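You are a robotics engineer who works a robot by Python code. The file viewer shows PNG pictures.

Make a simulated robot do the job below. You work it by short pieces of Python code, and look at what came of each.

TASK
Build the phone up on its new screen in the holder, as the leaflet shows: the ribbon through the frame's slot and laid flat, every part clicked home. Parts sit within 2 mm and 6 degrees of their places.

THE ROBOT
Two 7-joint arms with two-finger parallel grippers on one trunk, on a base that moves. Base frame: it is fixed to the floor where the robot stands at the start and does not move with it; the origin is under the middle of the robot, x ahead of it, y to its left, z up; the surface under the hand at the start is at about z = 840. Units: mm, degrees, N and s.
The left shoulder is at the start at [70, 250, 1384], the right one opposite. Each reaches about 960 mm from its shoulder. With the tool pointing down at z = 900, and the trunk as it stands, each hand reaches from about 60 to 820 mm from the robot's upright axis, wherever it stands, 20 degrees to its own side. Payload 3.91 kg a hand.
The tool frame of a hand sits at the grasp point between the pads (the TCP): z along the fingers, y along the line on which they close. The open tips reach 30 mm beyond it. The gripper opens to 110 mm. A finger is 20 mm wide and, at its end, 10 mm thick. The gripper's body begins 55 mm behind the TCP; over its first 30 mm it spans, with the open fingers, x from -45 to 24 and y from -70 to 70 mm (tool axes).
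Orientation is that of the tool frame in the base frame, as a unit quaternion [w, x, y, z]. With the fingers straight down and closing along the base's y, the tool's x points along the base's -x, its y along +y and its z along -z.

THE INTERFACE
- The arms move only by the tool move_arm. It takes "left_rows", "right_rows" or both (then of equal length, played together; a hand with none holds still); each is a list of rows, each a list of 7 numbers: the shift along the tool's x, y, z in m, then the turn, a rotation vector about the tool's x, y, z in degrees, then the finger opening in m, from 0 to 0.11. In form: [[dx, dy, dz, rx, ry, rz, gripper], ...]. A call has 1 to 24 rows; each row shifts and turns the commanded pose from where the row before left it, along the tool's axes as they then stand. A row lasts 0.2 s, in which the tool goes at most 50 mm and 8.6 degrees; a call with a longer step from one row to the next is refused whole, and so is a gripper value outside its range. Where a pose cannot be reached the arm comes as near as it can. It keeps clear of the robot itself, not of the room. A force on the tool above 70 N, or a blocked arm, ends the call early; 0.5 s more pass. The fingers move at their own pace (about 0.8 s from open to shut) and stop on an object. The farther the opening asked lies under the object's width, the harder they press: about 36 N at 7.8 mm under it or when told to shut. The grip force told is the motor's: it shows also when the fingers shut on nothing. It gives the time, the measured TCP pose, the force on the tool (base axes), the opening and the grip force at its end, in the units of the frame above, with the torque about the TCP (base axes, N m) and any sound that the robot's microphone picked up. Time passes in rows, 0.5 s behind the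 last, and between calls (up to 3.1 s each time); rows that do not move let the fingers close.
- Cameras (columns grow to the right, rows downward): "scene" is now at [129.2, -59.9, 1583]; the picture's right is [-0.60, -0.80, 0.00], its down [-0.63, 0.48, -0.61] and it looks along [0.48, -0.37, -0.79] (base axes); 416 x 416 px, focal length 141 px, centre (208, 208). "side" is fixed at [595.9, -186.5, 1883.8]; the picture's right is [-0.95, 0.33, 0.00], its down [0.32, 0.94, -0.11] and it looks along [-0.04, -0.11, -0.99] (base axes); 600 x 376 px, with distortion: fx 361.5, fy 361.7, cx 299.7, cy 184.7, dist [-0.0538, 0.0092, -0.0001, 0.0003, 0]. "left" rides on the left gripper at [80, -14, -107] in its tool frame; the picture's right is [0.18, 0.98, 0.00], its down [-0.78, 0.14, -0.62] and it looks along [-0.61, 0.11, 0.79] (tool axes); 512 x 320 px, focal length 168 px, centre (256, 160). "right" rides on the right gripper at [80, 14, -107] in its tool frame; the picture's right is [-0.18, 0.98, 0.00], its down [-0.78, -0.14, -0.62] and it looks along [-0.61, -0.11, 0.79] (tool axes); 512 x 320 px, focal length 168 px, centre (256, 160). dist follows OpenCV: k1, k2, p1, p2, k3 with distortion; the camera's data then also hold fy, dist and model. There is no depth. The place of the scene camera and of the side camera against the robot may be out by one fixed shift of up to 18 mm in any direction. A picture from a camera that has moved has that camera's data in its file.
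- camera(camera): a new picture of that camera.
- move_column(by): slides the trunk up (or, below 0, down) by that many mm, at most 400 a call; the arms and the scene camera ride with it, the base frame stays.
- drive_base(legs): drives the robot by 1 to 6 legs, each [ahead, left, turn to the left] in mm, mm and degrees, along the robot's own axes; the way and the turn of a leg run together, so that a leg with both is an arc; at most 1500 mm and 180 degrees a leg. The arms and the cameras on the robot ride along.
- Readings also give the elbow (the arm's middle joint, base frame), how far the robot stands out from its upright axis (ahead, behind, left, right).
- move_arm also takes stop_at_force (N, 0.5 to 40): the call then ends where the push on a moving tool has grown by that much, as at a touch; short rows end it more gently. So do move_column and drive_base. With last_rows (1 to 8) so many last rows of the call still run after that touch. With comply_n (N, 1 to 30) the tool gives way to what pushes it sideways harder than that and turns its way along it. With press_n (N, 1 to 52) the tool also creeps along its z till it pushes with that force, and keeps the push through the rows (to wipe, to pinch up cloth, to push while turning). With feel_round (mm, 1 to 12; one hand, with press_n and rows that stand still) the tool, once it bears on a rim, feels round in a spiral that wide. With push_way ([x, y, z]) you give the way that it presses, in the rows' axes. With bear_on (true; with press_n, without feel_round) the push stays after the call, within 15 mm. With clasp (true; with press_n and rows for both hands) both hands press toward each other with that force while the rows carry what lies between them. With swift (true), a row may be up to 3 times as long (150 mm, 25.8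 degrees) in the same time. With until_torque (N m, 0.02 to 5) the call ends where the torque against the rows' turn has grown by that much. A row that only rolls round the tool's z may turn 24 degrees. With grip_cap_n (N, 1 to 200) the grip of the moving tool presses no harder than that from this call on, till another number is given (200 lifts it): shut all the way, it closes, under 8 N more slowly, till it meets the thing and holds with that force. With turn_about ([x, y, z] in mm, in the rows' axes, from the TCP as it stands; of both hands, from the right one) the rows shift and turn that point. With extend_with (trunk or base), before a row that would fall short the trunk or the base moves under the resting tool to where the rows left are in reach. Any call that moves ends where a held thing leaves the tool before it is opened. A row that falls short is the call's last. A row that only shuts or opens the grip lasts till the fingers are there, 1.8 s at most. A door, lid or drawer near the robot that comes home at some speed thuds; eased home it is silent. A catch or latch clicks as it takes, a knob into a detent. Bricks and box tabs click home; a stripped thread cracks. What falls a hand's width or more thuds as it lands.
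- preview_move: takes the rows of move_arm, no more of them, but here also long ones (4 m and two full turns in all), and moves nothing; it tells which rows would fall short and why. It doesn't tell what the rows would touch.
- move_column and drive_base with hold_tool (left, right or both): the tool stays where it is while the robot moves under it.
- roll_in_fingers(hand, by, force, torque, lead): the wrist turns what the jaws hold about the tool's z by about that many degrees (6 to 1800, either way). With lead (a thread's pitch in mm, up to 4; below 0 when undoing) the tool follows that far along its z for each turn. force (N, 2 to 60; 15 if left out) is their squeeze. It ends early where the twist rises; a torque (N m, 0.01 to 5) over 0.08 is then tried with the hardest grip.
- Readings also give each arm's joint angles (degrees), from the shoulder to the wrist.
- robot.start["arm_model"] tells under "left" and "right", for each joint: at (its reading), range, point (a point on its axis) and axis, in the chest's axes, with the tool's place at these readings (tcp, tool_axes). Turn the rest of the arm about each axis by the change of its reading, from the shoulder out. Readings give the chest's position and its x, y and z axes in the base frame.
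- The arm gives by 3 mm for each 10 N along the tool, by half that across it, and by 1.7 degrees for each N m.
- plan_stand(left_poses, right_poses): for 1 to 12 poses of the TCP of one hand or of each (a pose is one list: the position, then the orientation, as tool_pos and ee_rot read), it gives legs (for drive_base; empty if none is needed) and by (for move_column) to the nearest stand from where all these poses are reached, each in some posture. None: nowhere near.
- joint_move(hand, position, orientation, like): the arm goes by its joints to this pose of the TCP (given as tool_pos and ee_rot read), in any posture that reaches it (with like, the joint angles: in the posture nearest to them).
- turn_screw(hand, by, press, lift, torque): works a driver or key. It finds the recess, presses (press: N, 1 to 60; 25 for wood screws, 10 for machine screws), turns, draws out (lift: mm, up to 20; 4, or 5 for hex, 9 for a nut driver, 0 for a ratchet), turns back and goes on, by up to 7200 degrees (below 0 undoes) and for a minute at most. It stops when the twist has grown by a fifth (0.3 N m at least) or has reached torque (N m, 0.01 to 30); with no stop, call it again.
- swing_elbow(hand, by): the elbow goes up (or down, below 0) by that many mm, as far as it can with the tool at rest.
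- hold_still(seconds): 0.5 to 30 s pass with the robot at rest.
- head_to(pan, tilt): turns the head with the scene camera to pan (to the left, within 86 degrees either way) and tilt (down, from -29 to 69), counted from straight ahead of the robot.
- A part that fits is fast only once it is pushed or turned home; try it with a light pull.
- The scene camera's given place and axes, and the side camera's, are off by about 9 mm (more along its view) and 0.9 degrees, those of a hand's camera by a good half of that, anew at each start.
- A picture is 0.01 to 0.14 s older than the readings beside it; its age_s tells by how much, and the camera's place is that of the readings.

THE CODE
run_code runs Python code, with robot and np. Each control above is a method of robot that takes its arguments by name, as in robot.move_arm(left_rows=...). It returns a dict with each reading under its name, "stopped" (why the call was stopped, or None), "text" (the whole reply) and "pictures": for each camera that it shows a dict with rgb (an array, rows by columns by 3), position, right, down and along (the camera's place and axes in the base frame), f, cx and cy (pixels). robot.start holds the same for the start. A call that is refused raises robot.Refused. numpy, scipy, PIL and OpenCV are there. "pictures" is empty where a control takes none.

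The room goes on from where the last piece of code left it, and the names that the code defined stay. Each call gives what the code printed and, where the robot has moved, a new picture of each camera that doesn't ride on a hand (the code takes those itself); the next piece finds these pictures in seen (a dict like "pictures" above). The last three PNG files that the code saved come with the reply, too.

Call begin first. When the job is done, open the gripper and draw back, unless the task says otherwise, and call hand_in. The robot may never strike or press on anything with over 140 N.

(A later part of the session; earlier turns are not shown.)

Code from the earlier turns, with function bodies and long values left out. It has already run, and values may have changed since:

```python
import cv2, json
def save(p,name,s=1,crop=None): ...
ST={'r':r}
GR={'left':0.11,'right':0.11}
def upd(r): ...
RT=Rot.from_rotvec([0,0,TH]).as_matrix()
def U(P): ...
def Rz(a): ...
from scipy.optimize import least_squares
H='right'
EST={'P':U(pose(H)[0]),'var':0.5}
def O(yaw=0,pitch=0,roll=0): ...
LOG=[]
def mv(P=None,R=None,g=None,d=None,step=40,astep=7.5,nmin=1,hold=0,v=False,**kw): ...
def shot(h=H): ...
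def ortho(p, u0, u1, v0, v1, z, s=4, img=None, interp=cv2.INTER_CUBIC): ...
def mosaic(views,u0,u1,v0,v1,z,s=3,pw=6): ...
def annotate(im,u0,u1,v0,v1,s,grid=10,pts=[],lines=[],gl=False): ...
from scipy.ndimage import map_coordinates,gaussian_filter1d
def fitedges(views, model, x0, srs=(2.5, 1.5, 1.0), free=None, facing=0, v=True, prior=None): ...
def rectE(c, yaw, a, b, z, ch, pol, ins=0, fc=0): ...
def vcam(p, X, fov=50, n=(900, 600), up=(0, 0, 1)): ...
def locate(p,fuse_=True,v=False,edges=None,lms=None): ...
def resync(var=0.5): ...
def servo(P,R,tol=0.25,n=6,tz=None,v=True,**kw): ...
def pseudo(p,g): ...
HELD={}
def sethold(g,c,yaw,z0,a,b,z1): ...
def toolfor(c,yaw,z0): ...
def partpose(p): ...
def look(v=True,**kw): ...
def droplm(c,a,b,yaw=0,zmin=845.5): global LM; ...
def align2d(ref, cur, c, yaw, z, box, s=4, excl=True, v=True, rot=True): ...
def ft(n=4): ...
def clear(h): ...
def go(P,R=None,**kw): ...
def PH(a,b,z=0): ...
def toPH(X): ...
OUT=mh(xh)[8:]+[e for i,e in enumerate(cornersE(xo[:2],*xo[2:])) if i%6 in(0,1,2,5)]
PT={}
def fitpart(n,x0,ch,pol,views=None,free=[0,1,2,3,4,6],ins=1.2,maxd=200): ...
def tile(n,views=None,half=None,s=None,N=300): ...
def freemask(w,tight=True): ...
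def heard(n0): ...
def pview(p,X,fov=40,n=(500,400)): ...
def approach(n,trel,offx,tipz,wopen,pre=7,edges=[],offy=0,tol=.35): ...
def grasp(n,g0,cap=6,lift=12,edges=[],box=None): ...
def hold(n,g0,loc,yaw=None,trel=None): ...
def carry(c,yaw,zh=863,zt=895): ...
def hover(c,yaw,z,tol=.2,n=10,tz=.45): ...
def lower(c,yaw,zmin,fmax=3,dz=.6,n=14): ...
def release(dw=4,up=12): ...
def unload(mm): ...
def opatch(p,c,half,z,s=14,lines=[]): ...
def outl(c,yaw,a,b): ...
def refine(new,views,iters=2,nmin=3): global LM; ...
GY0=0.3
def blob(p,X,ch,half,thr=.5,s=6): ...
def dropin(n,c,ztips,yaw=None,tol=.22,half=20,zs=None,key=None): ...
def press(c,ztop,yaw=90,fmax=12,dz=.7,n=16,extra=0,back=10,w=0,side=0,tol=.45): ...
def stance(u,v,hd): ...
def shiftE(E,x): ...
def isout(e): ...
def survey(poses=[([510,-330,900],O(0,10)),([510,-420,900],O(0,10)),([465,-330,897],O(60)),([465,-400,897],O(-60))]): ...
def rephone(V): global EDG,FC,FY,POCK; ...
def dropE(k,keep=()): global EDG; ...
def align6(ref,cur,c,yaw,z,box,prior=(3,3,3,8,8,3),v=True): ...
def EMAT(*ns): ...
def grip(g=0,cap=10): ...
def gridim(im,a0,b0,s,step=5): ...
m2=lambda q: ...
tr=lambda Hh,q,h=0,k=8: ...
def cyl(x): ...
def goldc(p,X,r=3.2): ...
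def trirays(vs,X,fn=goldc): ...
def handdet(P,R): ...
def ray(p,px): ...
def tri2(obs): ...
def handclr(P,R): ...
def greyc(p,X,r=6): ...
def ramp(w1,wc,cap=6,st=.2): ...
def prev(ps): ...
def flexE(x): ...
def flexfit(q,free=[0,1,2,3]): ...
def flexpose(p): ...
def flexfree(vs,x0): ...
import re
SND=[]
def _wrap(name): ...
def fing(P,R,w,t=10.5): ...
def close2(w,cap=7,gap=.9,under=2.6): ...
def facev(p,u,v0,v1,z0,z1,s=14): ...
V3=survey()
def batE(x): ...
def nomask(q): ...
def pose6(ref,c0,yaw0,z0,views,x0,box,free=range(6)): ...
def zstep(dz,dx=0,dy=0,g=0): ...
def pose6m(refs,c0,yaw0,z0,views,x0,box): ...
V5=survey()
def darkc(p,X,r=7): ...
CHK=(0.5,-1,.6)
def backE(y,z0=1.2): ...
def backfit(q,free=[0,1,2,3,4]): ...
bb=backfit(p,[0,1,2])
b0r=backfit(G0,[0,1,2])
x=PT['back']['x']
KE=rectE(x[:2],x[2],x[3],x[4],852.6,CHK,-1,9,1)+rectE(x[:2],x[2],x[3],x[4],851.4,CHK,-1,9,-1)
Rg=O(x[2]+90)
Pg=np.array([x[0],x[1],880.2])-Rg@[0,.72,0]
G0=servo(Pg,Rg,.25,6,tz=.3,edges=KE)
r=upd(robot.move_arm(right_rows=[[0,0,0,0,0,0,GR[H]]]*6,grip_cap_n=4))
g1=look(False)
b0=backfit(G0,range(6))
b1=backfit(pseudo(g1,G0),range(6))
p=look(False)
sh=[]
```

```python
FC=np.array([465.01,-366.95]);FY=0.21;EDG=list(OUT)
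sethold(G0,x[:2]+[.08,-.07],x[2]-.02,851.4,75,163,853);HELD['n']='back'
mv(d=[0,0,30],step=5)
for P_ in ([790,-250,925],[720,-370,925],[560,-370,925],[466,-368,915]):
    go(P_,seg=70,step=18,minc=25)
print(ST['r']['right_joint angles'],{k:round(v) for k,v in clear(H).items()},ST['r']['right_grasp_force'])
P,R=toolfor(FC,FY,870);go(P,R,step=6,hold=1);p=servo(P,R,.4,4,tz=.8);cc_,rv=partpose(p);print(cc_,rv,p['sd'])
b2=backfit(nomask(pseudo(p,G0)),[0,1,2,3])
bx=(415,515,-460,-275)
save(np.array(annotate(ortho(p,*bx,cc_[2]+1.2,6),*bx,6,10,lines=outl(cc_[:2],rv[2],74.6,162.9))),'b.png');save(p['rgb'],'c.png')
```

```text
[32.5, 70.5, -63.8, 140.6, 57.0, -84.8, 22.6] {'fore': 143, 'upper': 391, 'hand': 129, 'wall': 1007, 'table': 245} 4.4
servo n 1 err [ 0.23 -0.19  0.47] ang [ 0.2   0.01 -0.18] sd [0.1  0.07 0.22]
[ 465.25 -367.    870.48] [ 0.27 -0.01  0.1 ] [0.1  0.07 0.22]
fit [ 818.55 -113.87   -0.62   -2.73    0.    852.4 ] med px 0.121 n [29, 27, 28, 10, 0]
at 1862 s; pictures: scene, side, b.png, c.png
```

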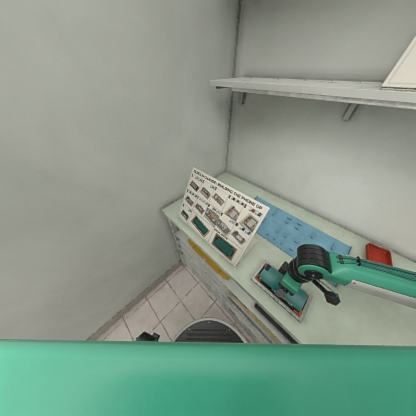

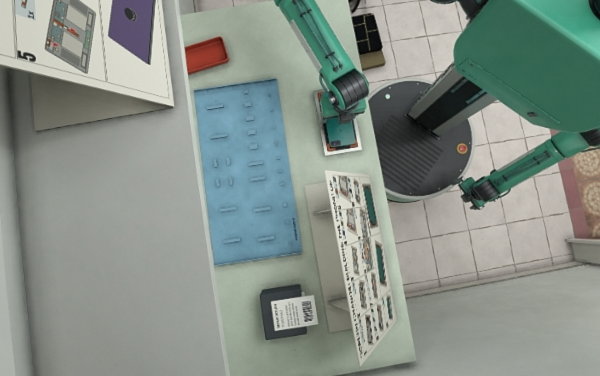

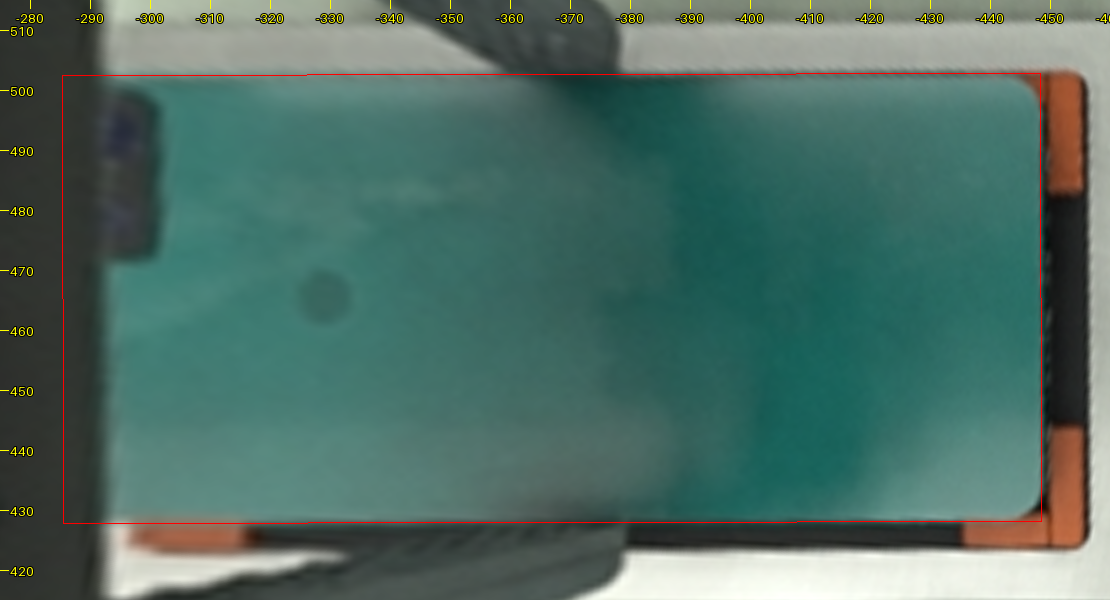

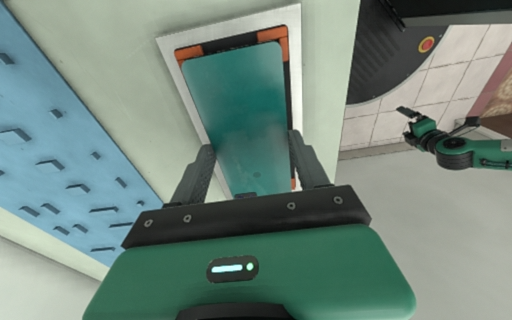

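```python
p=dropin('back',FC,862.0,half=85,tol=.2,zs=862.6);print(SND[-1])
UV=[p]
for P_,o in [([470,-330,902],O(70)),([515,-335,902],O(0,10)),([515,-410,902],O(0,10)),([480,-400,902],O(-30))]:
    go(P_,o,hold=1,seg=90,g=20);UV.append(look(False))
def backnow(vs):
    xk=fitedges(vs,lambda x:rectE(x[:2],x[2],x[3],x[4],x[5],CHK,-1,9,1)+rectE(x[:2],x[2],x[3],x[4],x[5]-1.1,CHK,-1,9,-1),[*FC,FY,74.3,162.9,862.6],srs=(2,1.5,1.),prior=[.01]*6)
    lg=trirays(vs,[*PH(0,37.9)[:2],xk[5]],darkc);print('offset',xk[:2]-FC,xk[2]-FY,'logo',toPH(lg[:2]),lg[2]);return xk
xk=backnow(UV)
im=mosaic(UV[1:],420,510,-455,-278,xk[5],7)
save(np.array(annotate(im,420,510,-455,-278,7,10,lines=outl(FC,FY,75,163))),'a.png')
```

```text
servo n 0 err [ 0.19 -0.15 -0.24] ang [ 0.25  0.26 -0.18] sd [0.08 0.06 0.19]
part [ 465.09 -366.93  863.18] [0.34 0.22 0.09]
loc [ 465.21 -368.36  903.93] d [-1.13  0.04  0.4  -0.04 -0.    0.05] sd [0.07 0.06 0.15] lm 2 edges 12 med 0.19
[]
(1758.5, 'move_arm', 'heard: snap')
fit [ 465.73 -366.1    -0.07   76.58  165.3   861.03] med px 0.19 n [232, 97, 31, 86, 0, 0, 240, 29]
   [ 465.05 -326.69  861.03] [ 0.1   0.65 -0.76]
   [ 465.1  -327.41  861.03] [ 0.25  0.44 -0.86]
   [ 465.34 -328.13  861.03] [ 0.39 -0.09 -0.92]
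   [ 464.99 -327.83  861.03] [ 0.35  0.38 -0.86]
   [ 465.37 -328.    861.03] [ 0.33  0.07 -0.94]
offset [0.72 0.85] -0.28257391426221673 logo [-0.09 38.88] 862.2374999454945
at 1878 s; pictures: scene, side, b.png, a.png
```

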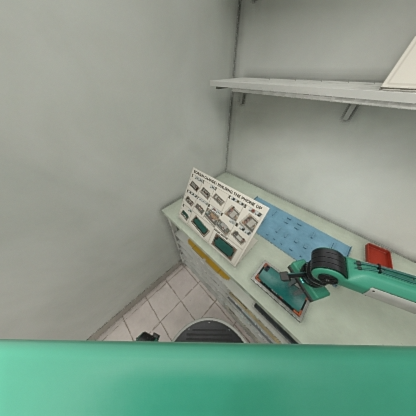

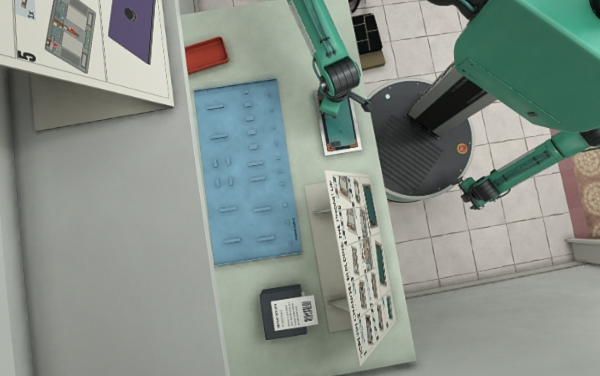

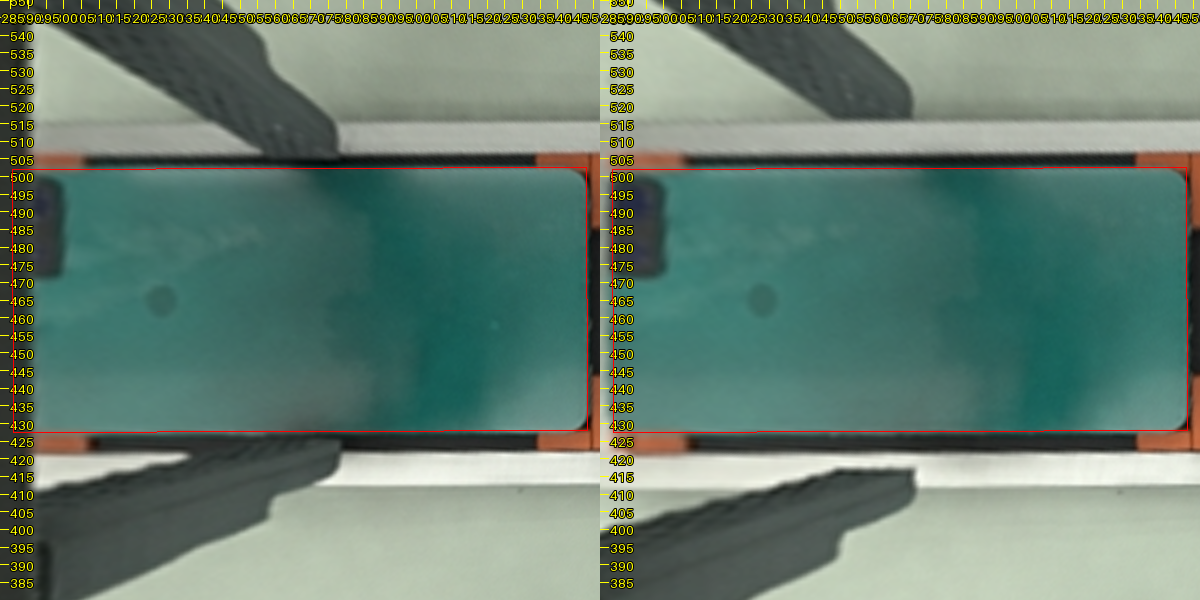

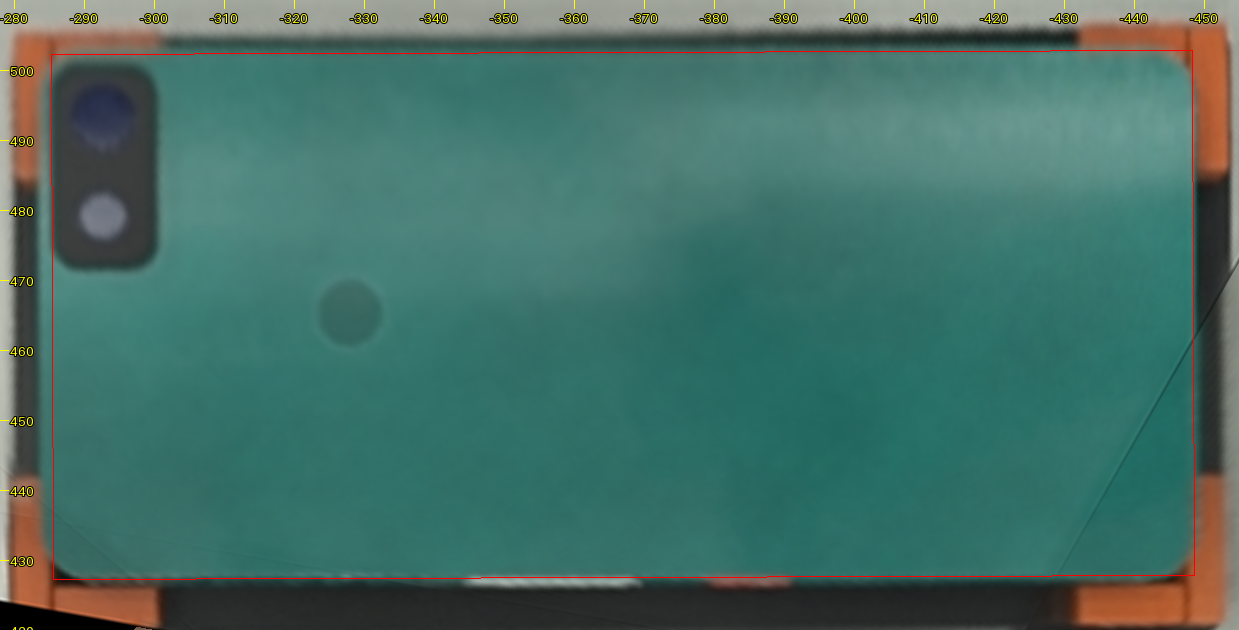

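```python
R=O(FY);P=np.array([FC[0],FC[1]+.5,895.5])-R@[0,GY0,0]
go(P+[0,0,3],R,g=0,seg=90);mv(P,R,hold=1,step=2);p=servo(P,R,.5,3,tz=1)
n0=len(SND)
mv([P[0],P[1],893.2],step=1,stop_at_force=3)
for i in range(9):
    F,p=zstep(.3)
    if F[2]>.55 or len(SND)>n0: break
v0=p['Pt'][1]
if len(SND)==n0:
    for i in range(4):
        F,p=zstep(0.03,0,-.35)
        if len(SND)>n0 or v0-p['Pt'][1]>.7: break
print(SND[n0:],p['Pt'][1]-v0)
r=upd(robot.move_arm(right_rows=[[0,0,-.0015,0,0,0,0],[0,0,-.008,0,0,0,0],[0]*7]));resync()
UV=[]
for P_,o in [([470,-330,902],O(70)),([515,-335,902],O(0,10)),([515,-410,902],O(0,10)),([480,-400,902],O(-30))]:
    go(P_,o,hold=1,seg=90);UV.append(look(False))
xk=backnow(UV)
```

```text
servo n 0 err [ 0.5  -0.   -0.15] ang [-0.14  0.22 -0.26] sd [0.14 0.11 0.09]
  tip [ -0.49   0.67 863.05] F [0.22 0.28 0.01]
  tip [ -0.18   0.47 862.34] F [ 0.12 -0.17  0.14]
  tip [ -0.14   0.53 862.38] F [ 0.21 -0.04  0.05]
  tip [ -0.18   0.5  862.38] F [-0.09 -0.2  -0.05]
  tip [  0.08   0.17 861.82] F [-0.18  0.48  1.41]
  tip [  0.04   0.22 861.8 ] F [ 0.44 -0.21  2.46]
  tip [ -0.     0.24 861.79] F [ 0.53 -0.56  2.42]
SOUND 1889.2 heard: snap
  tip [ -0.08  -0.47 861.88] F [0.63 1.25 2.84]
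[(1889.2, 'move_arm', 'heard: snap')] -0.6338207522159109
fit [ 466.44 -366.86    0.18   77.63  166.27  859.67] med px 0.195 n [226, 95, 0, 96, 0, 0, 257, 0]
   [ 465.67 -328.88  859.67] [ 0.39 -0.1  -0.92]
   [ 465.38 -328.17  859.67] [ 0.35  0.38 -0.86]
   [ 465.65 -328.74  859.67] [ 0.32  0.06 -0.94]
offset [1.43 0.09] -0.03377622202458941 logo [ 0.18 38.19] 860.9938607507855
at 1901 s; pictures: scene, side
```

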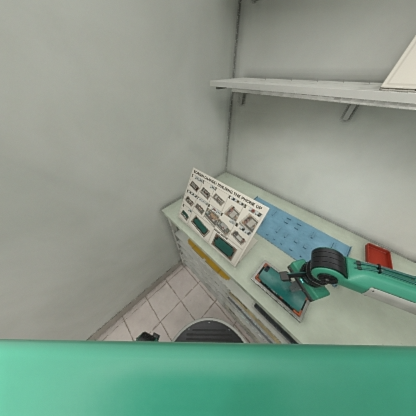

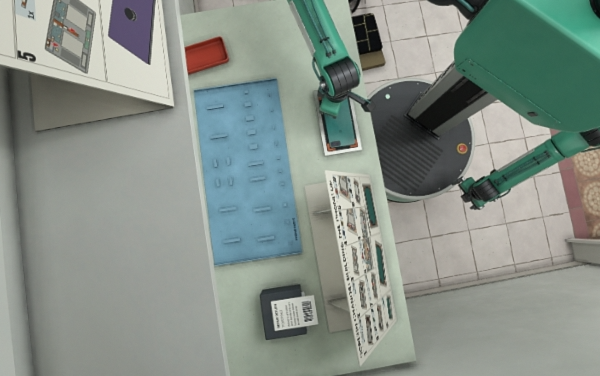

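```python
for b_ in (0,-58,50):
    p=press(PH(0 if b_<40 else -8,b_)[:2],862.2,yaw=0,fmax=8,dz=.9,n=8,extra=5,tol=.8)
print(SND[-3:])
UV=[]
for P_,o in [([470,-330,902],O(70)),([515,-335,902],O(0,10)),([515,-410,902],O(0,10)),([480,-400,902],O(-30)),([440,-367,902],O(0,15))]:
    go(P_,o,hold=1,seg=90);UV.append(look(False))
xk=fitedges(UV,lambda x:rectE(x[:2],x[2],x[3],x[4],x[5],CHK,-1,9,1),[*FC,FY,75,163.2,862.1],srs=(2,1.5,1.),free=[0,1,2,3,4],prior=[.01]*6)
lg=trirays(UV,[*PH(0,37.9)[:2],862.1],darkc);print('offset',xk[:2]-FC,xk[2]-FY,'logo',toPH(lg[:2]),lg[2])
im=mosaic(UV[:4],420,510,-455,-278,862.1,7)
save(np.array(annotate(im,420,510,-455,-278,7,10,lines=outl(FC,FY,75,163))),'a.png')
save(facev(UV[-1],427.5,-455,-278,846,870,7),'b.png')
```

```text
tip z 863.19 dxy [-0.97  0.25] F [-0.1  -0.01 -0.34] []
  tip z 861.95 dxy [-0.62  0.63] F [-0.7   0.23  1.09] []
  tip z 861.88 dxy [-0.51  0.51] F [-0.53  1.13  2.23] []
  tip z 861.82 dxy [-0.65  0.55] F [ 0.79 -0.17  5.27] []
  tip z 861.77 dxy [-0.55  0.49] F [-0.42  0.43  8.07] []
heard []
  tip z 862.56 dxy [-0.01  0.48] F [-0.17  0.1  -0.07] []
  tip z 862.19 dxy [0.31 0.  ] F [-0.22  0.56  1.  ] []
  tip z 862.10 dxy [0.2 0. ] F [0.98 0.32 2.58] []
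  tip z 862.05 dxy [0.15 0.01] F [ 1.06 -0.58  5.68] []
  tip z 862.00 dxy [ 0.1  -0.03] F [ 1.49 -0.54  8.09] []
heard []
  tip z 861.50 dxy [0.69 0.55] F [ 0.43  0.06 -0.34] []
  tip z 861.26 dxy [0.92 0.65] F [-0.22 -0.17  0.14] []
  tip z 860.65 dxy [0.14 0.33] F [-0.2   0.05  1.46] []
  tip z 860.59 dxy [0.15 0.29] F [-0.42  0.59  2.37] []
  tip z 860.49 dxy [0.19 0.25] F [-0.45  0.77  5.09] []
  tip z 860.38 dxy [0.2  0.24] F [-0.72  0.3   7.9 ] []
  tip z 860.35 dxy [0.19 0.23] F [-0.13 -0.27 10.47] []
heard []
[(1665.0, 'move_arm', 'heard: snap'), (1758.5, 'move_arm', 'heard: snap'), (1889.2, 'move_arm', 'heard: snap')]
P [ 455.57 -377.2   900.6 ] F [-0.58  0.4  -0.7 ] w 0.3 gf 27.2 right hand out of reach, approached as far as the arm can: row 2 (row 2: joint 4 at its end (1 is at the shoulder); short by 9.0 mm and 6.0 degrees)
Traceback (most recent call last):
  File "code209", line 6, in <module>
    go(P_,o,hold=1,seg=90);UV.append(look(False))
    ~~^^^^^^^^^^^^^^^^^^^^
  File "code67", line 17, in go
    return _go(P,R,**kw)
  File "code28", line 38, in go
    if np.linalg.norm(EST['P']-Pi)>3.5: raise Exception('fell short %s %s'%(EST['P'],Pi))
                                        ^^^^^^^^^^^^^^^^^^^^^^^^^^^^^^^^^^^^^^^^^^^^^^^^^
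Exception: fell short [ 455.57 -377.2   900.6 ] [ 440. -367.  902.]
at 1944 s; pictures: scene, side
```

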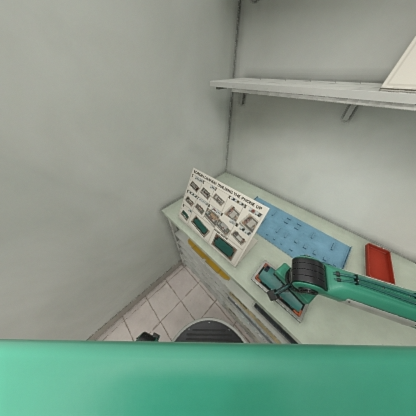

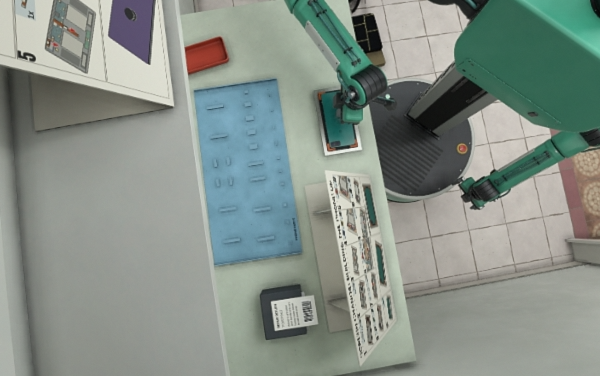

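```python
for t in LOG[-75:]:
    m=re.search(r'right_mean force: (.*)',t)
    if m and eval(m.group(1))[2]>1.0: print(re.search(r'time_s: ([\d.]+)',t).group(1),np.round(U(eval(re.search(r'right_tool_pos: (.*)',t).group(1))),1),eval(m.group(1))[2])
resync();mv(d=[15,0,8],step=6);resync()
xk=fitedges(UV,lambda x:rectE(x[:2],x[2],x[3],x[4],x[5],CHK,-1,9,1),[*FC,FY,75,163.2,861.8],srs=(2,1.5,1.),free=[0,1,2,3,4],prior=[.01]*6)
lg=trirays(UV,[*PH(0,37.9)[:2],861.8],darkc);print('offset',xk[:2]-FC,xk[2]-FY,'logo',toPH(lg[:2]),lg[2])
im=mosaic(UV[:4],420,510,-455,-278,861.8,7)
save(np.array(annotate(im,420,510,-455,-278,7,10,lines=outl(FC,FY,75,163))),'a.png')
p=look()
save(np.vstack([facev(q,427.5,-455,-278,846,870,7) for q in (UV[1],UV[2],p)]),'b.png')
```

```text
1886.5 [ 465.  -366.9  892.3] 1.41
1887.4 [ 465.  -366.9  892.3] 2.46
1888.3 [ 464.9 -366.8  892.3] 2.42
1889.2 [ 465.3 -367.1  892.3] 2.84
1905.3 [ 464.5 -366.   892.8] 1.09
1906.2 [ 464.6 -366.2  892.8] 2.23
1907.1 [ 464.4 -366.1  892.7] 5.27
1908.0 [ 464.4 -366.2  892.7] 8.07
1916.7 [ 466.4 -424.5  891.9] 2.58
1917.6 [ 466.3 -424.4  891.8] 5.68
1918.5 [ 466.3 -424.4  891.8] 8.09
1925.9 [ 456.1 -316.7  891.9] 1.46
1926.8 [ 456.1 -316.7  891.9] 2.37
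1927.7 [ 456.2 -316.8  891.9] 5.09
1928.6 [ 456.2 -316.8  891.8] 7.9
1929.5 [ 456.2 -316.8  891.8] 10.47
fit [ 466.08 -366.67    0.38   75.54  164.67  861.8 ] med px 0.173 n [222, 98, 0, 92]
   [ 464.61 -328.83  861.8 ] [ 0.39 -0.1  -0.92]
   [ 464.76 -328.8   861.8 ] [ 0.34  0.38 -0.86]
   [ 465.21 -328.51  861.8 ] [ 0.33  0.05 -0.94]
offset [1.07 0.28] 0.17171028662594776 logo [ 0.03 38.24] 861.6778815504191
loc [ 469.08 -377.07  908.03] d [ 0.09  0.12 -0.7   0.01  0.04 -0.  ] sd [0.2  0.12 0.11] lm 1 edges 11 med 0.26
at 1946 s; pictures: scene, side, a.png, b.png
```

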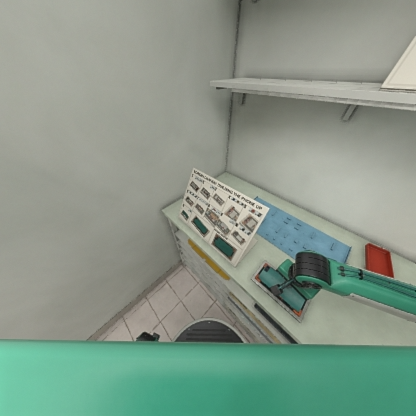

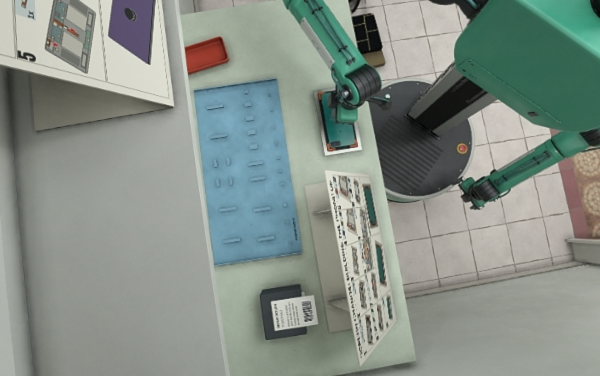

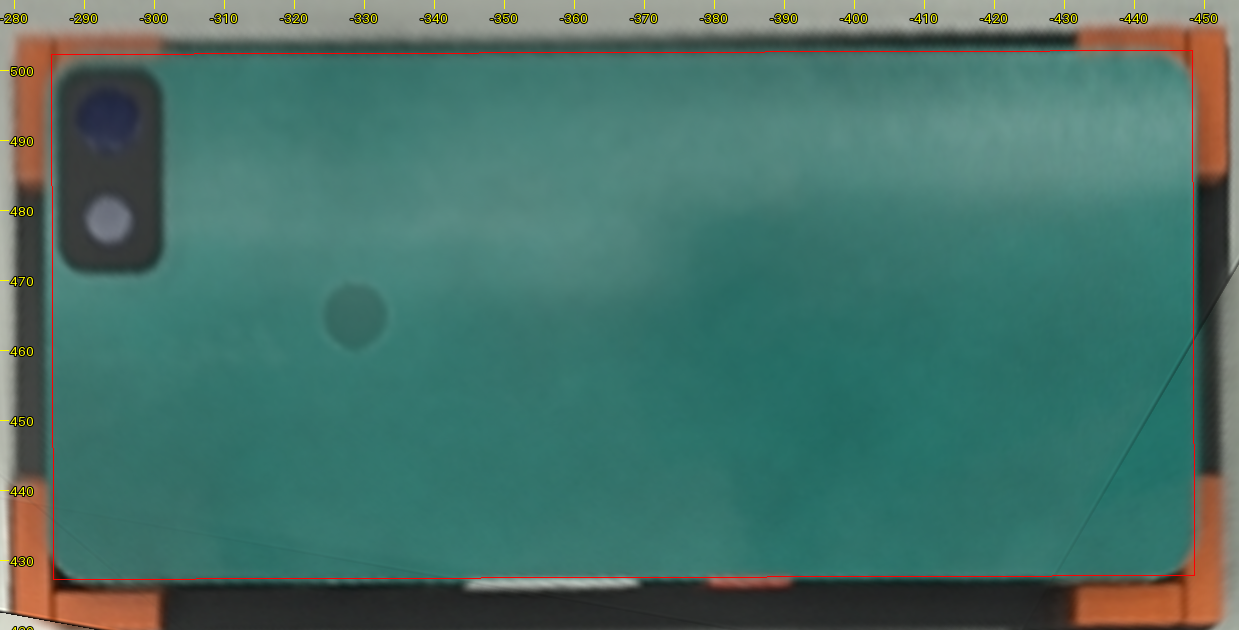

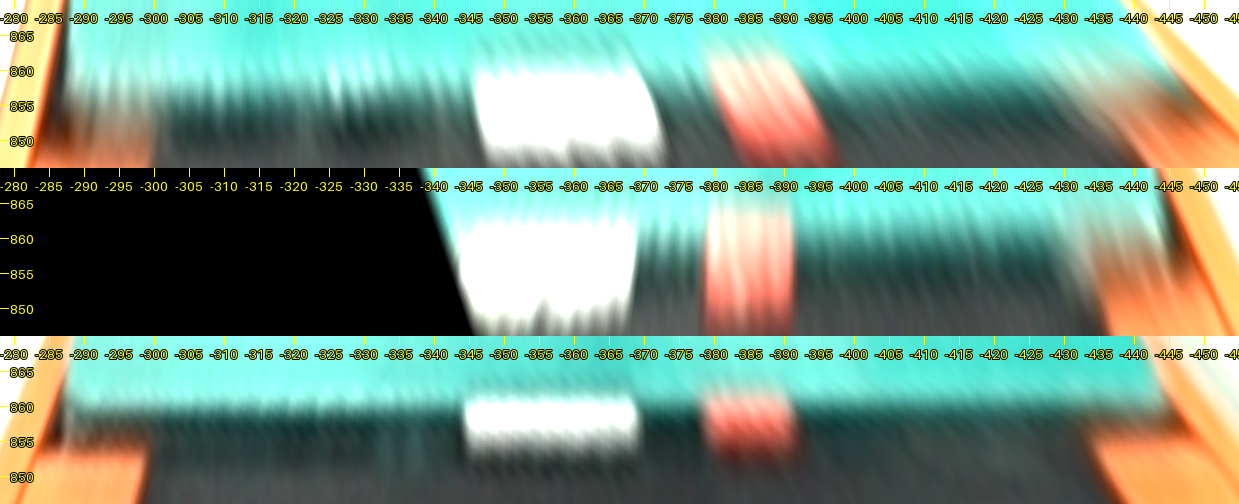

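```python
mv(d=[20,0,30],step=10);go([620,-470,960],O(20),seg=90)
s1=robot.camera(camera='side')['pictures']['side'];s0=robot.start['pictures']['side']
crop=lambda s:cv2.resize(s['rgb'][60:200,250:400],None,fx=4,fy=4,interpolation=cv2.INTER_CUBIC)
save(np.hstack([crop(s0),crop(s1)]),'a.png')
print(robot.start['pictures'].keys(),s0['position'],s1['position'],{k:v for k,v in s0.items() if k not in('rgb',)})
print([ (np.round(e[0],1),np.round(e[1],1)) for e in OUT])
```

```text
dict_keys(['scene', 'right', 'left', 'side']) [ 595.9 -186.5 1883.8] [ 595.9 -186.5 1883.8] {'position': array([ 595.9, -186.5, 1883.8]), 'right': array([-0.95,  0.33,  0.  ]), 'down': array([ 0.32,  0.94, -0.11]), 'along': array([-0.04, -0.11, -0.99]), 'f': 361.5, 'cx': 299.7, 'cy': 184.7, 'fy': 361.7, 'dist': array([-0.05,  0.01, -0.  ,  0.  ,  0.  ]), 'model': 'radial', 'age_s': 0.024}
[(array([ 510.7, -431.4,  852.5]), array([ 510.2, -301.6,  852.5])), (array([ 485.1, -276.7,  852.5]), array([ 444.6, -276.9,  852.5])), (array([ 419.7, -302. ,  852.5]), array([ 420.2, -431.7,  852.5])), (array([ 445.3, -456.6,  852.5]), array([ 485.8, -456.5,  852.5])), (array([ 508.7, -299.5,  856.1]), array([ 508.6, -279.1,  856.1])), (array([ 507.6, -278.1,  856.1]), array([ 487.2, -278.2,  856.1])), (array([ 486.2, -279.2,  856.1]), array([ 486.3, -283.5,  856.1])), (array([ 503.4, -300.6,  856.1]), array([ 507.7, -300.5,  856.1])), (array([ 509.4, -454. ,  856.1]), array([ 509.3, -433.6,  856.1])), (array([ 488. , -455.1,  856.1]), array([ 508.4, -455. ,  856.1])), (array([ 487. , -449.8,  856.1]), array([ 487. , -454.1,  856.1])), (array([ 508.3, -432.6,  856.1]), array([ 504. , -432.7,  856.1])), (array([ 420.7, -279.5,  856.1]), array([ 420.8, -299.9,  856.1])), (array([ 442.1, -278.4,  856.1]), array([ 421.7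, -278.5,  856.1])), (array([ 443.1, -283.7,  856.1]), array([ 443.1, -279.4,  856.1])), (array([ 421.8, -300.9,  856.1]), array([ 426.1, -300.9,  856.1])), (array([ 421.4, -434. ,  856.1]), array([ 421.4, -454.4,  856.1])), (array([ 422.4, -455.4,  856.1]), array([ 442.8, -455.3,  856.1])), (array([ 443.8, -454.3,  856.1]), array([ 443.8, -450. ,  856.1])), (array([ 426.7, -433. ,  856.1]), array([ 422.4, -433. ,  856.1]))]
at 1949 s; pictures: scene, side, a.png
```

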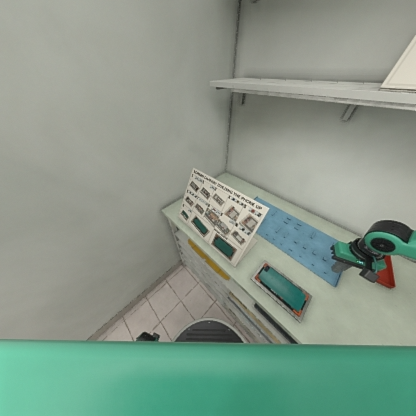

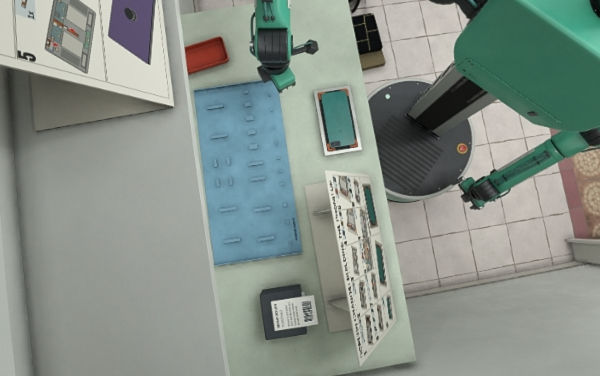

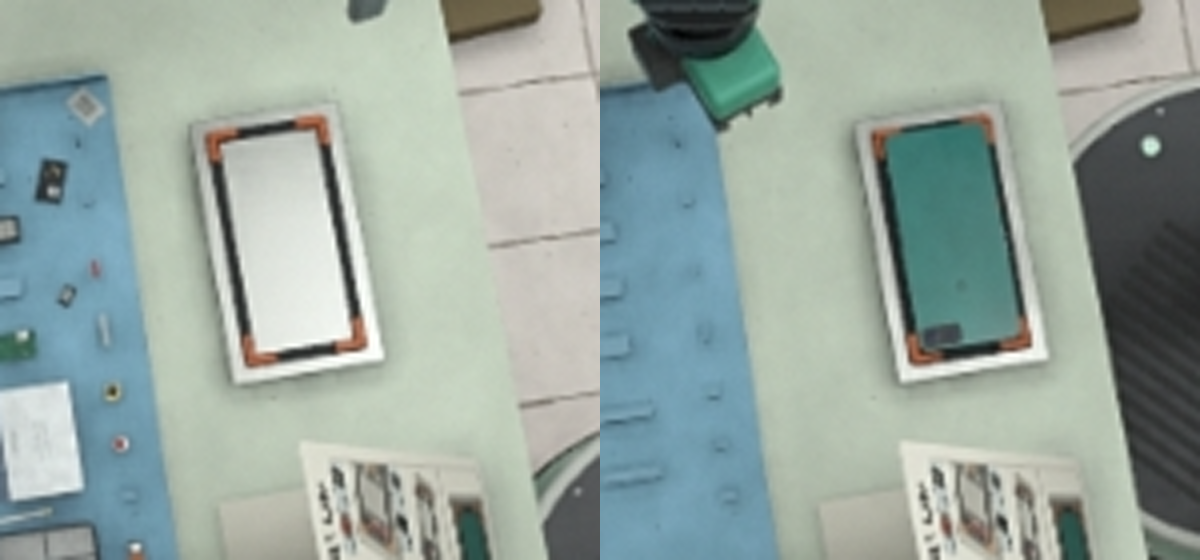

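```python
def sproj(s,X):
    Xb=np.asarray(X,float)@RT.T-s['position'];z=Xb@s['along'];a=Xb@s['right']/z;b=Xb@s['down']/z;r2=a*a+b*b;k=1+s['dist'][0]*r2+s['dist'][1]*r2*r2
    return np.stack([s['cx']+s['f']*a*k,s['cy']+s['fy']*b*k],-1)
HC=np.array([465.15,-366.7]);SREF=s1
aa,bb=np.meshgrid(np.arange(-62,62.1,1.),np.arange(-107,107.1,1.));m=(abs(aa)>41)|(abs(bb)>85);RING=np.c_[aa[m],bb[m],np.zeros(m.sum())]
def ssamp(s,c,yaw):
    uv=sproj(s,np.r_[c,851]+RING@Rz(yaw).T);return np.stack([map_coordinates(cv2.GaussianBlur(s['rgb'][...,k].astype(np.float32),(0,0),.6),[uv[:,1]-.5,uv[:,0]-.5],order=3) for k in range(3)],1).ravel()
# where the holder appears in the reference picture (camera mount error)
def holderpose(s,x0):
    I0=ssamp(SREF,HC0,0)
    def f(x):
        I=ssamp(s,x[:2],x[2]);A=np.c_[I,np.ones(len(I))];return A@np.linalg.lstsq(A,I0,rcond=None)[0]-I0
    st=np.array([.3,.3,.2]);r=least_squares(f,np.array(x0,float),jac=lambda x:np.stack([(f(x+d)-f(x-d))/(2*d.sum()) for d in np.diag(st)],1),loss='soft_l1',f_scale=10)
    return r.x,np.sqrt((r.fun**2).mean())
o=sproj(s1,np.array([[*HC,851],[HC[0]+1,HC[1],851],[HC[0],HC[1]+1,851]]));J=(o[1:]-o[0]).T
HC0=HC+np.linalg.solve(J,np.array([250+352/4,60+243/4])-o[0]);print(HC0)
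x0_,e=holderpose(s0,[*(HC0+[46,-7]),0]);D0=x0_-[*HC0,0];print('start minus now',D0,e,np.linalg.norm(D0[:2]))
go([560,-400,950],O(0),g=90)
stance(-45,-385,45);p=look()
prev([([470,-367,915],O(0)),([395,-367,900],O(0)),([395,-367,873],O(0)),([450,-374,873],O(0))])
```

```text
[ 463.39 -359.72]
start minus now [47.41 -6.12  0.34] 12.139967636293425 47.805659580621516
base (array([ -43.37, -390.44]), 34.5) None
[ 561.42 -399.58  949.7 ] [25.4, 80.9, -42.3, 121.0, 74.2, -80.5, 83.0] {'fore': np.float64(166.60122205400526), 'upper': np.float64(444.32925454487236), 'hand': np.float64(131.06926241052173), 'wall': np.float64(1046.2339354335372), 'table': np.float64(305.5999999999999)}
loc [ 560.76 -400.42  950.59] d [-0.18 -0.39  0.43 -0.01  0.01  0.03] sd [0.13 0.16 0.15] lm 0 edges 8 med 0.2
4 every row is in reach
at 1953 s; pictures: scene, side
```

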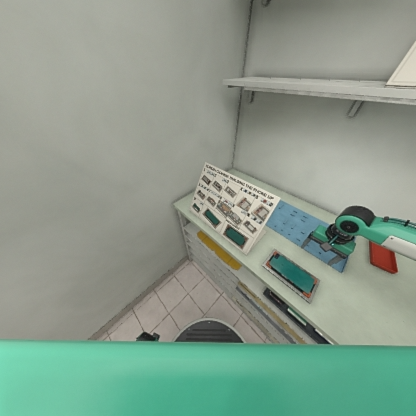

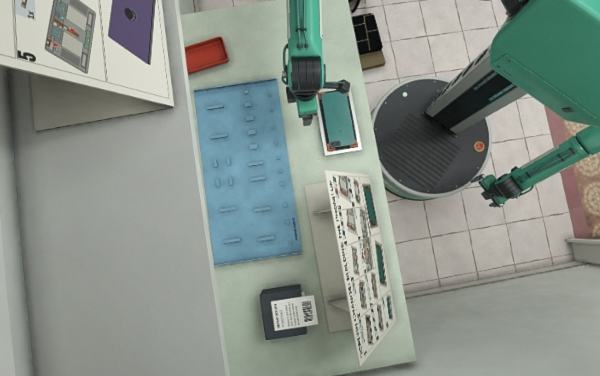

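```python
HV=[]
for P_,o in [([470,-367,905],O(0)),([420,-367,905],O(0)),([393,-367,900],O(0))]:
    go(P_,o,seg=60,hold=1,minc=25);HV.append(look());print(ST['r']['right_joint angles'],{k:round(v) for k,v in clear(H).items()})
bx=(380,440,-480,-255)
save(np.vstack([np.array(annotate(ortho(q,*bx,850,5),*bx,5,10)) for q in HV]),'a.png');save(HV[-1]['rgb'],'b.png')
```

```text
loc [ 469.61 -367.24  904.1 ] d [-0.4   0.46 -0.11  0.01  0.03  0.01] sd [0.16 0.12 0.1 ] lm 0 edges 8 med 0.21
[21.8, 71.9, -47.1, 129.5, 61.3, -83.0, 96.9] {'fore': 141, 'upper': 433, 'hand': 99, 'wall': 1024, 'table': 242}
loc [ 420.25 -367.14  905.78] d [ 0.22 -0.22  0.45 -0.   -0.   -0.  ] sd [0.27 0.14 0.16] lm 0 edges 4 med 0.36
[20.3, 69.8, -48.7, 135.6, 57.5, -86.0, 103.7] {'fore': 156, 'upper': 431, 'hand': 99, 'wall': 1020, 'table': 228}
loc [ 393.1  -367.09  900.62] d [-0.    0.19  0.08  0.   -0.    0.  ] sd [0.6  0.31 0.56] lm 0 edges 1 med 0.12
[18.7, 67.8, -50.4, 138.4, 53.6, -87.3, 107.4] {'fore': 169, 'upper': 428, 'hand': 102, 'wall': 1012, 'table': 215}
at 1956 s; pictures: scene, side, a.png, b.png
```

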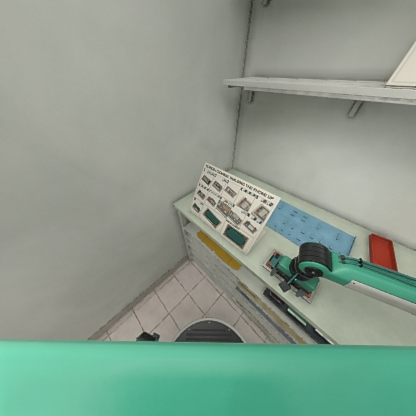

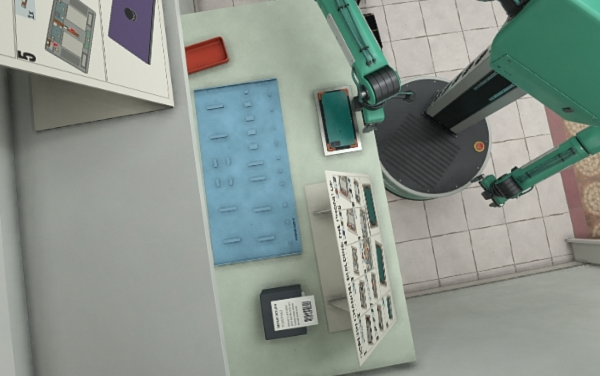

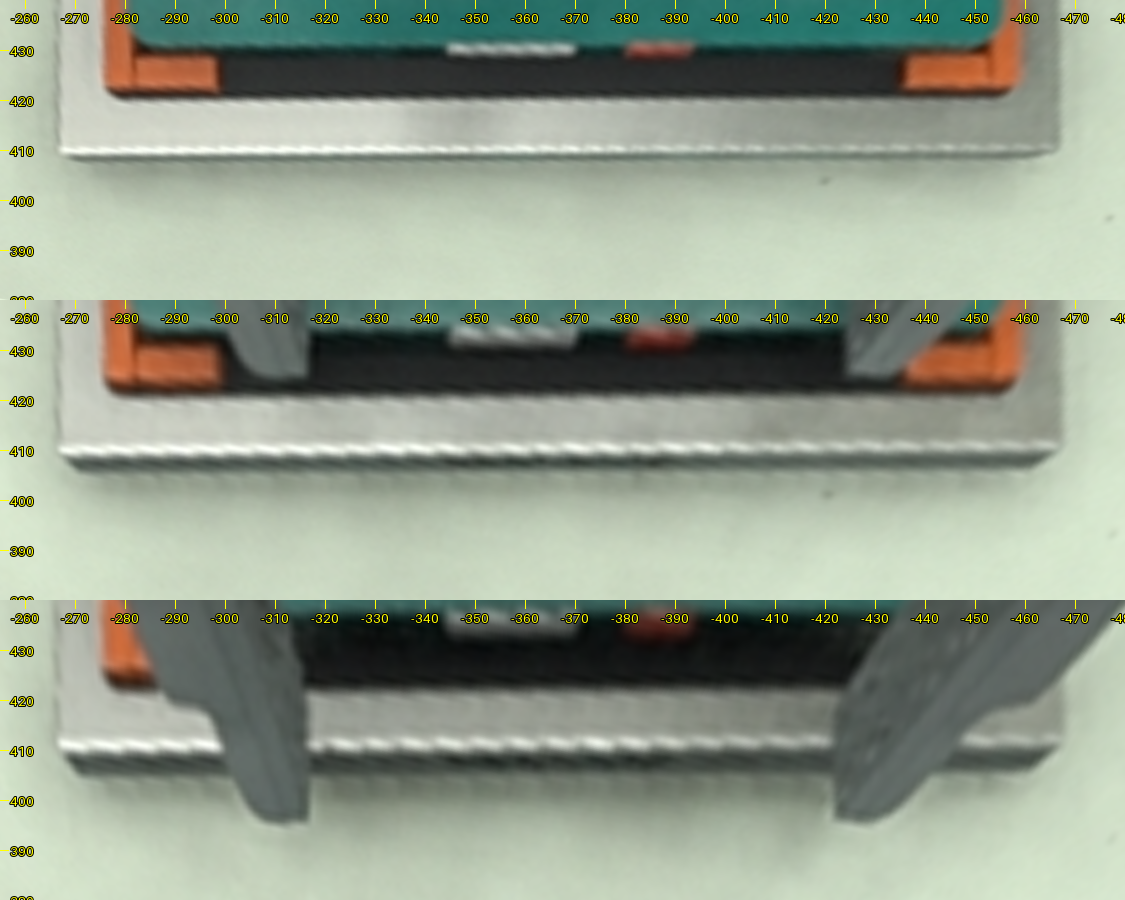

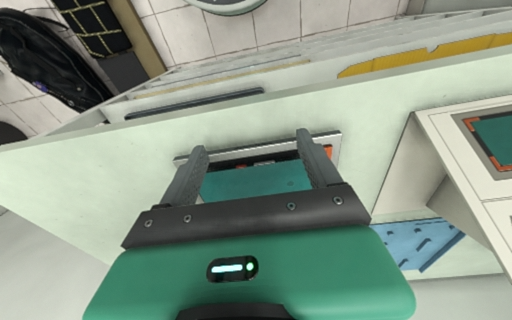

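```python
n0=len(SND)
R=O(0.3);mv([393,-367.4,885],R,step=5,hold=1);r=mv([393,-367.4,873.8],step=2,stop_at_force=3,hold=1);assert not r['stopped']
r=mv([398.5,-367.4,873.8],step=1.5,stop_at_force=3,hold=1);print(r['stopped'],U(r['right_tool_pos']),ft(3)[0])
for k in range(3):
    r=mv(d=[15,-1.93,0],step=1.25,stop_at_force=28,hold=2);print(r['stopped'],U(r['right_tool_pos']),U(r['right_mean force']))
    if r['stopped']: break
resync();mv(d=[-8,0,0],step=2,hold=1)
s2=robot.camera(camera='side')['pictures']['side']
x2,e=holderpose(s2,[*(HC0+[42,-5.5]),0]);print('still to go',x0_-x2,e,SND[n0:])
save(np.hstack([crop(s0),crop(s2)]),'a.png');save(shot()['rgb'],'b.png')
```

```text
None [ 398.27 -367.68  872.5 ] [ 0.06  0.24 -0.33]
None [ 408.66 -367.18  874.3 ] [-13.13   0.99   3.41]
None [ 422.28 -370.45  876.  ] [-14.52  -0.41   4.93]
None [ 437.62 -371.98  876.5 ] [-13.94  -0.16   4.02]
still to go [ 9.3  -4.37 -0.1 ] 29.569172761695057 []
at 1973 s; pictures: scene, side, a.png, b.png
```

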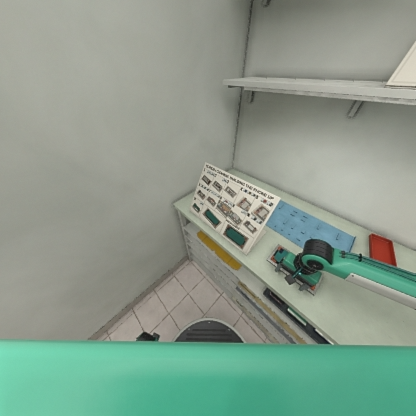

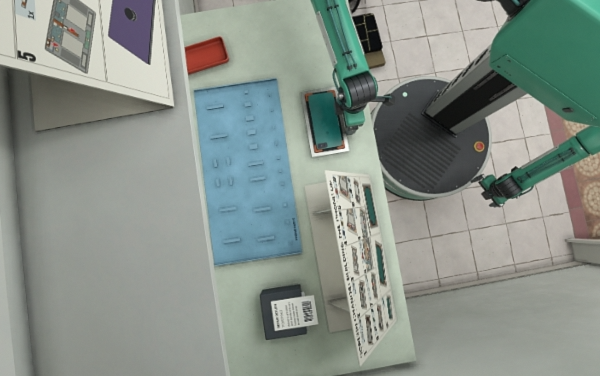

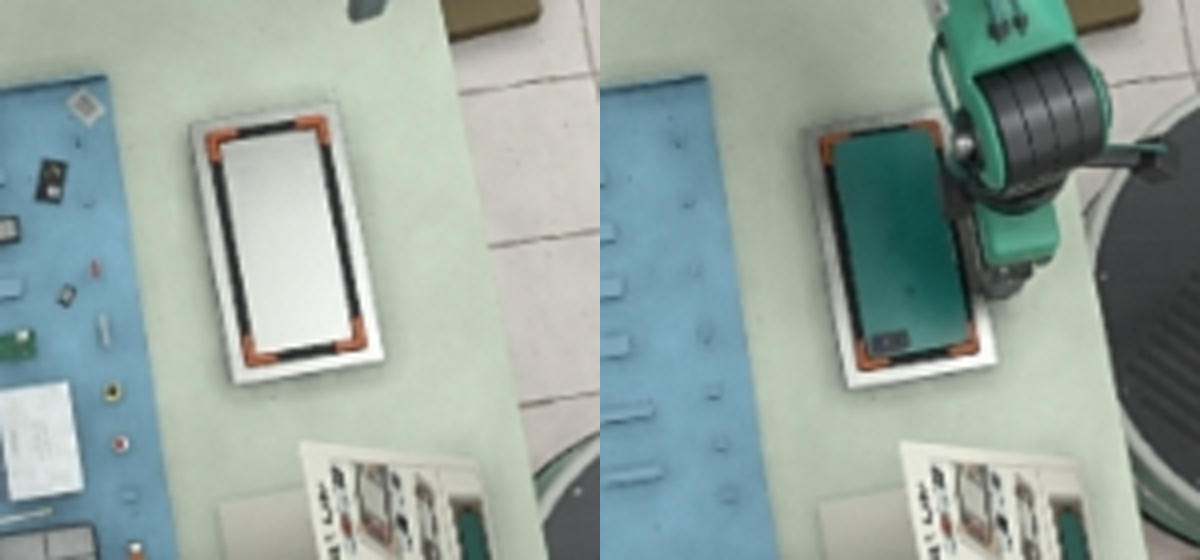

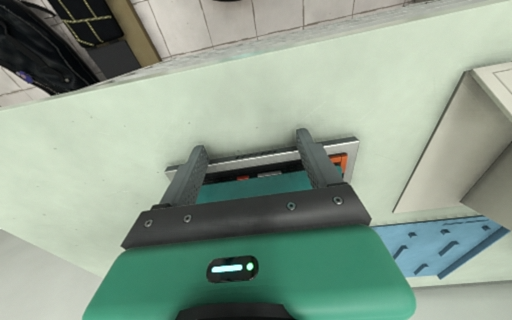

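```python
resync();print(EST['P'])
r=mv(d=[8,-1.5,-.5],step=1.25,stop_at_force=28);print(r['stopped'],U(r['right_tool_pos']))
r=mv(d=[9.3,-6,-.5],step=1.25,stop_at_force=28,hold=2);print(r['stopped'],U(r['right_tool_pos']),U(r['right_mean force']))
r=mv(d=[-14,0,1],step=2,hold=1);resync()
r=mv(d=[0,0,45],step=8,hold=1);print(ft(3)[0])
go([470,-500,960],O(0),seg=90)
s2=robot.camera(camera='side')['pictures']['side']
x2,e=holderpose(s2,[*(HC0+[47,-6]),0]);print('still to go',x0_-x2,e,SND[n0:])
save(np.hstack([crop(s0),crop(s2)]),'a.png')
```

```text
[ 437.31 -373.05  874.2 ]
None [ 439.88 -373.8   874.2 ]
None [ 448.74 -379.88  874.9 ] [-13.11   2.59   4.31]
[ 0.33  0.06 -0.03]
still to go [-1.53 -2.79 -0.43] 12.949475711954749 []
at 1984 s; pictures: scene, side, a.png
```

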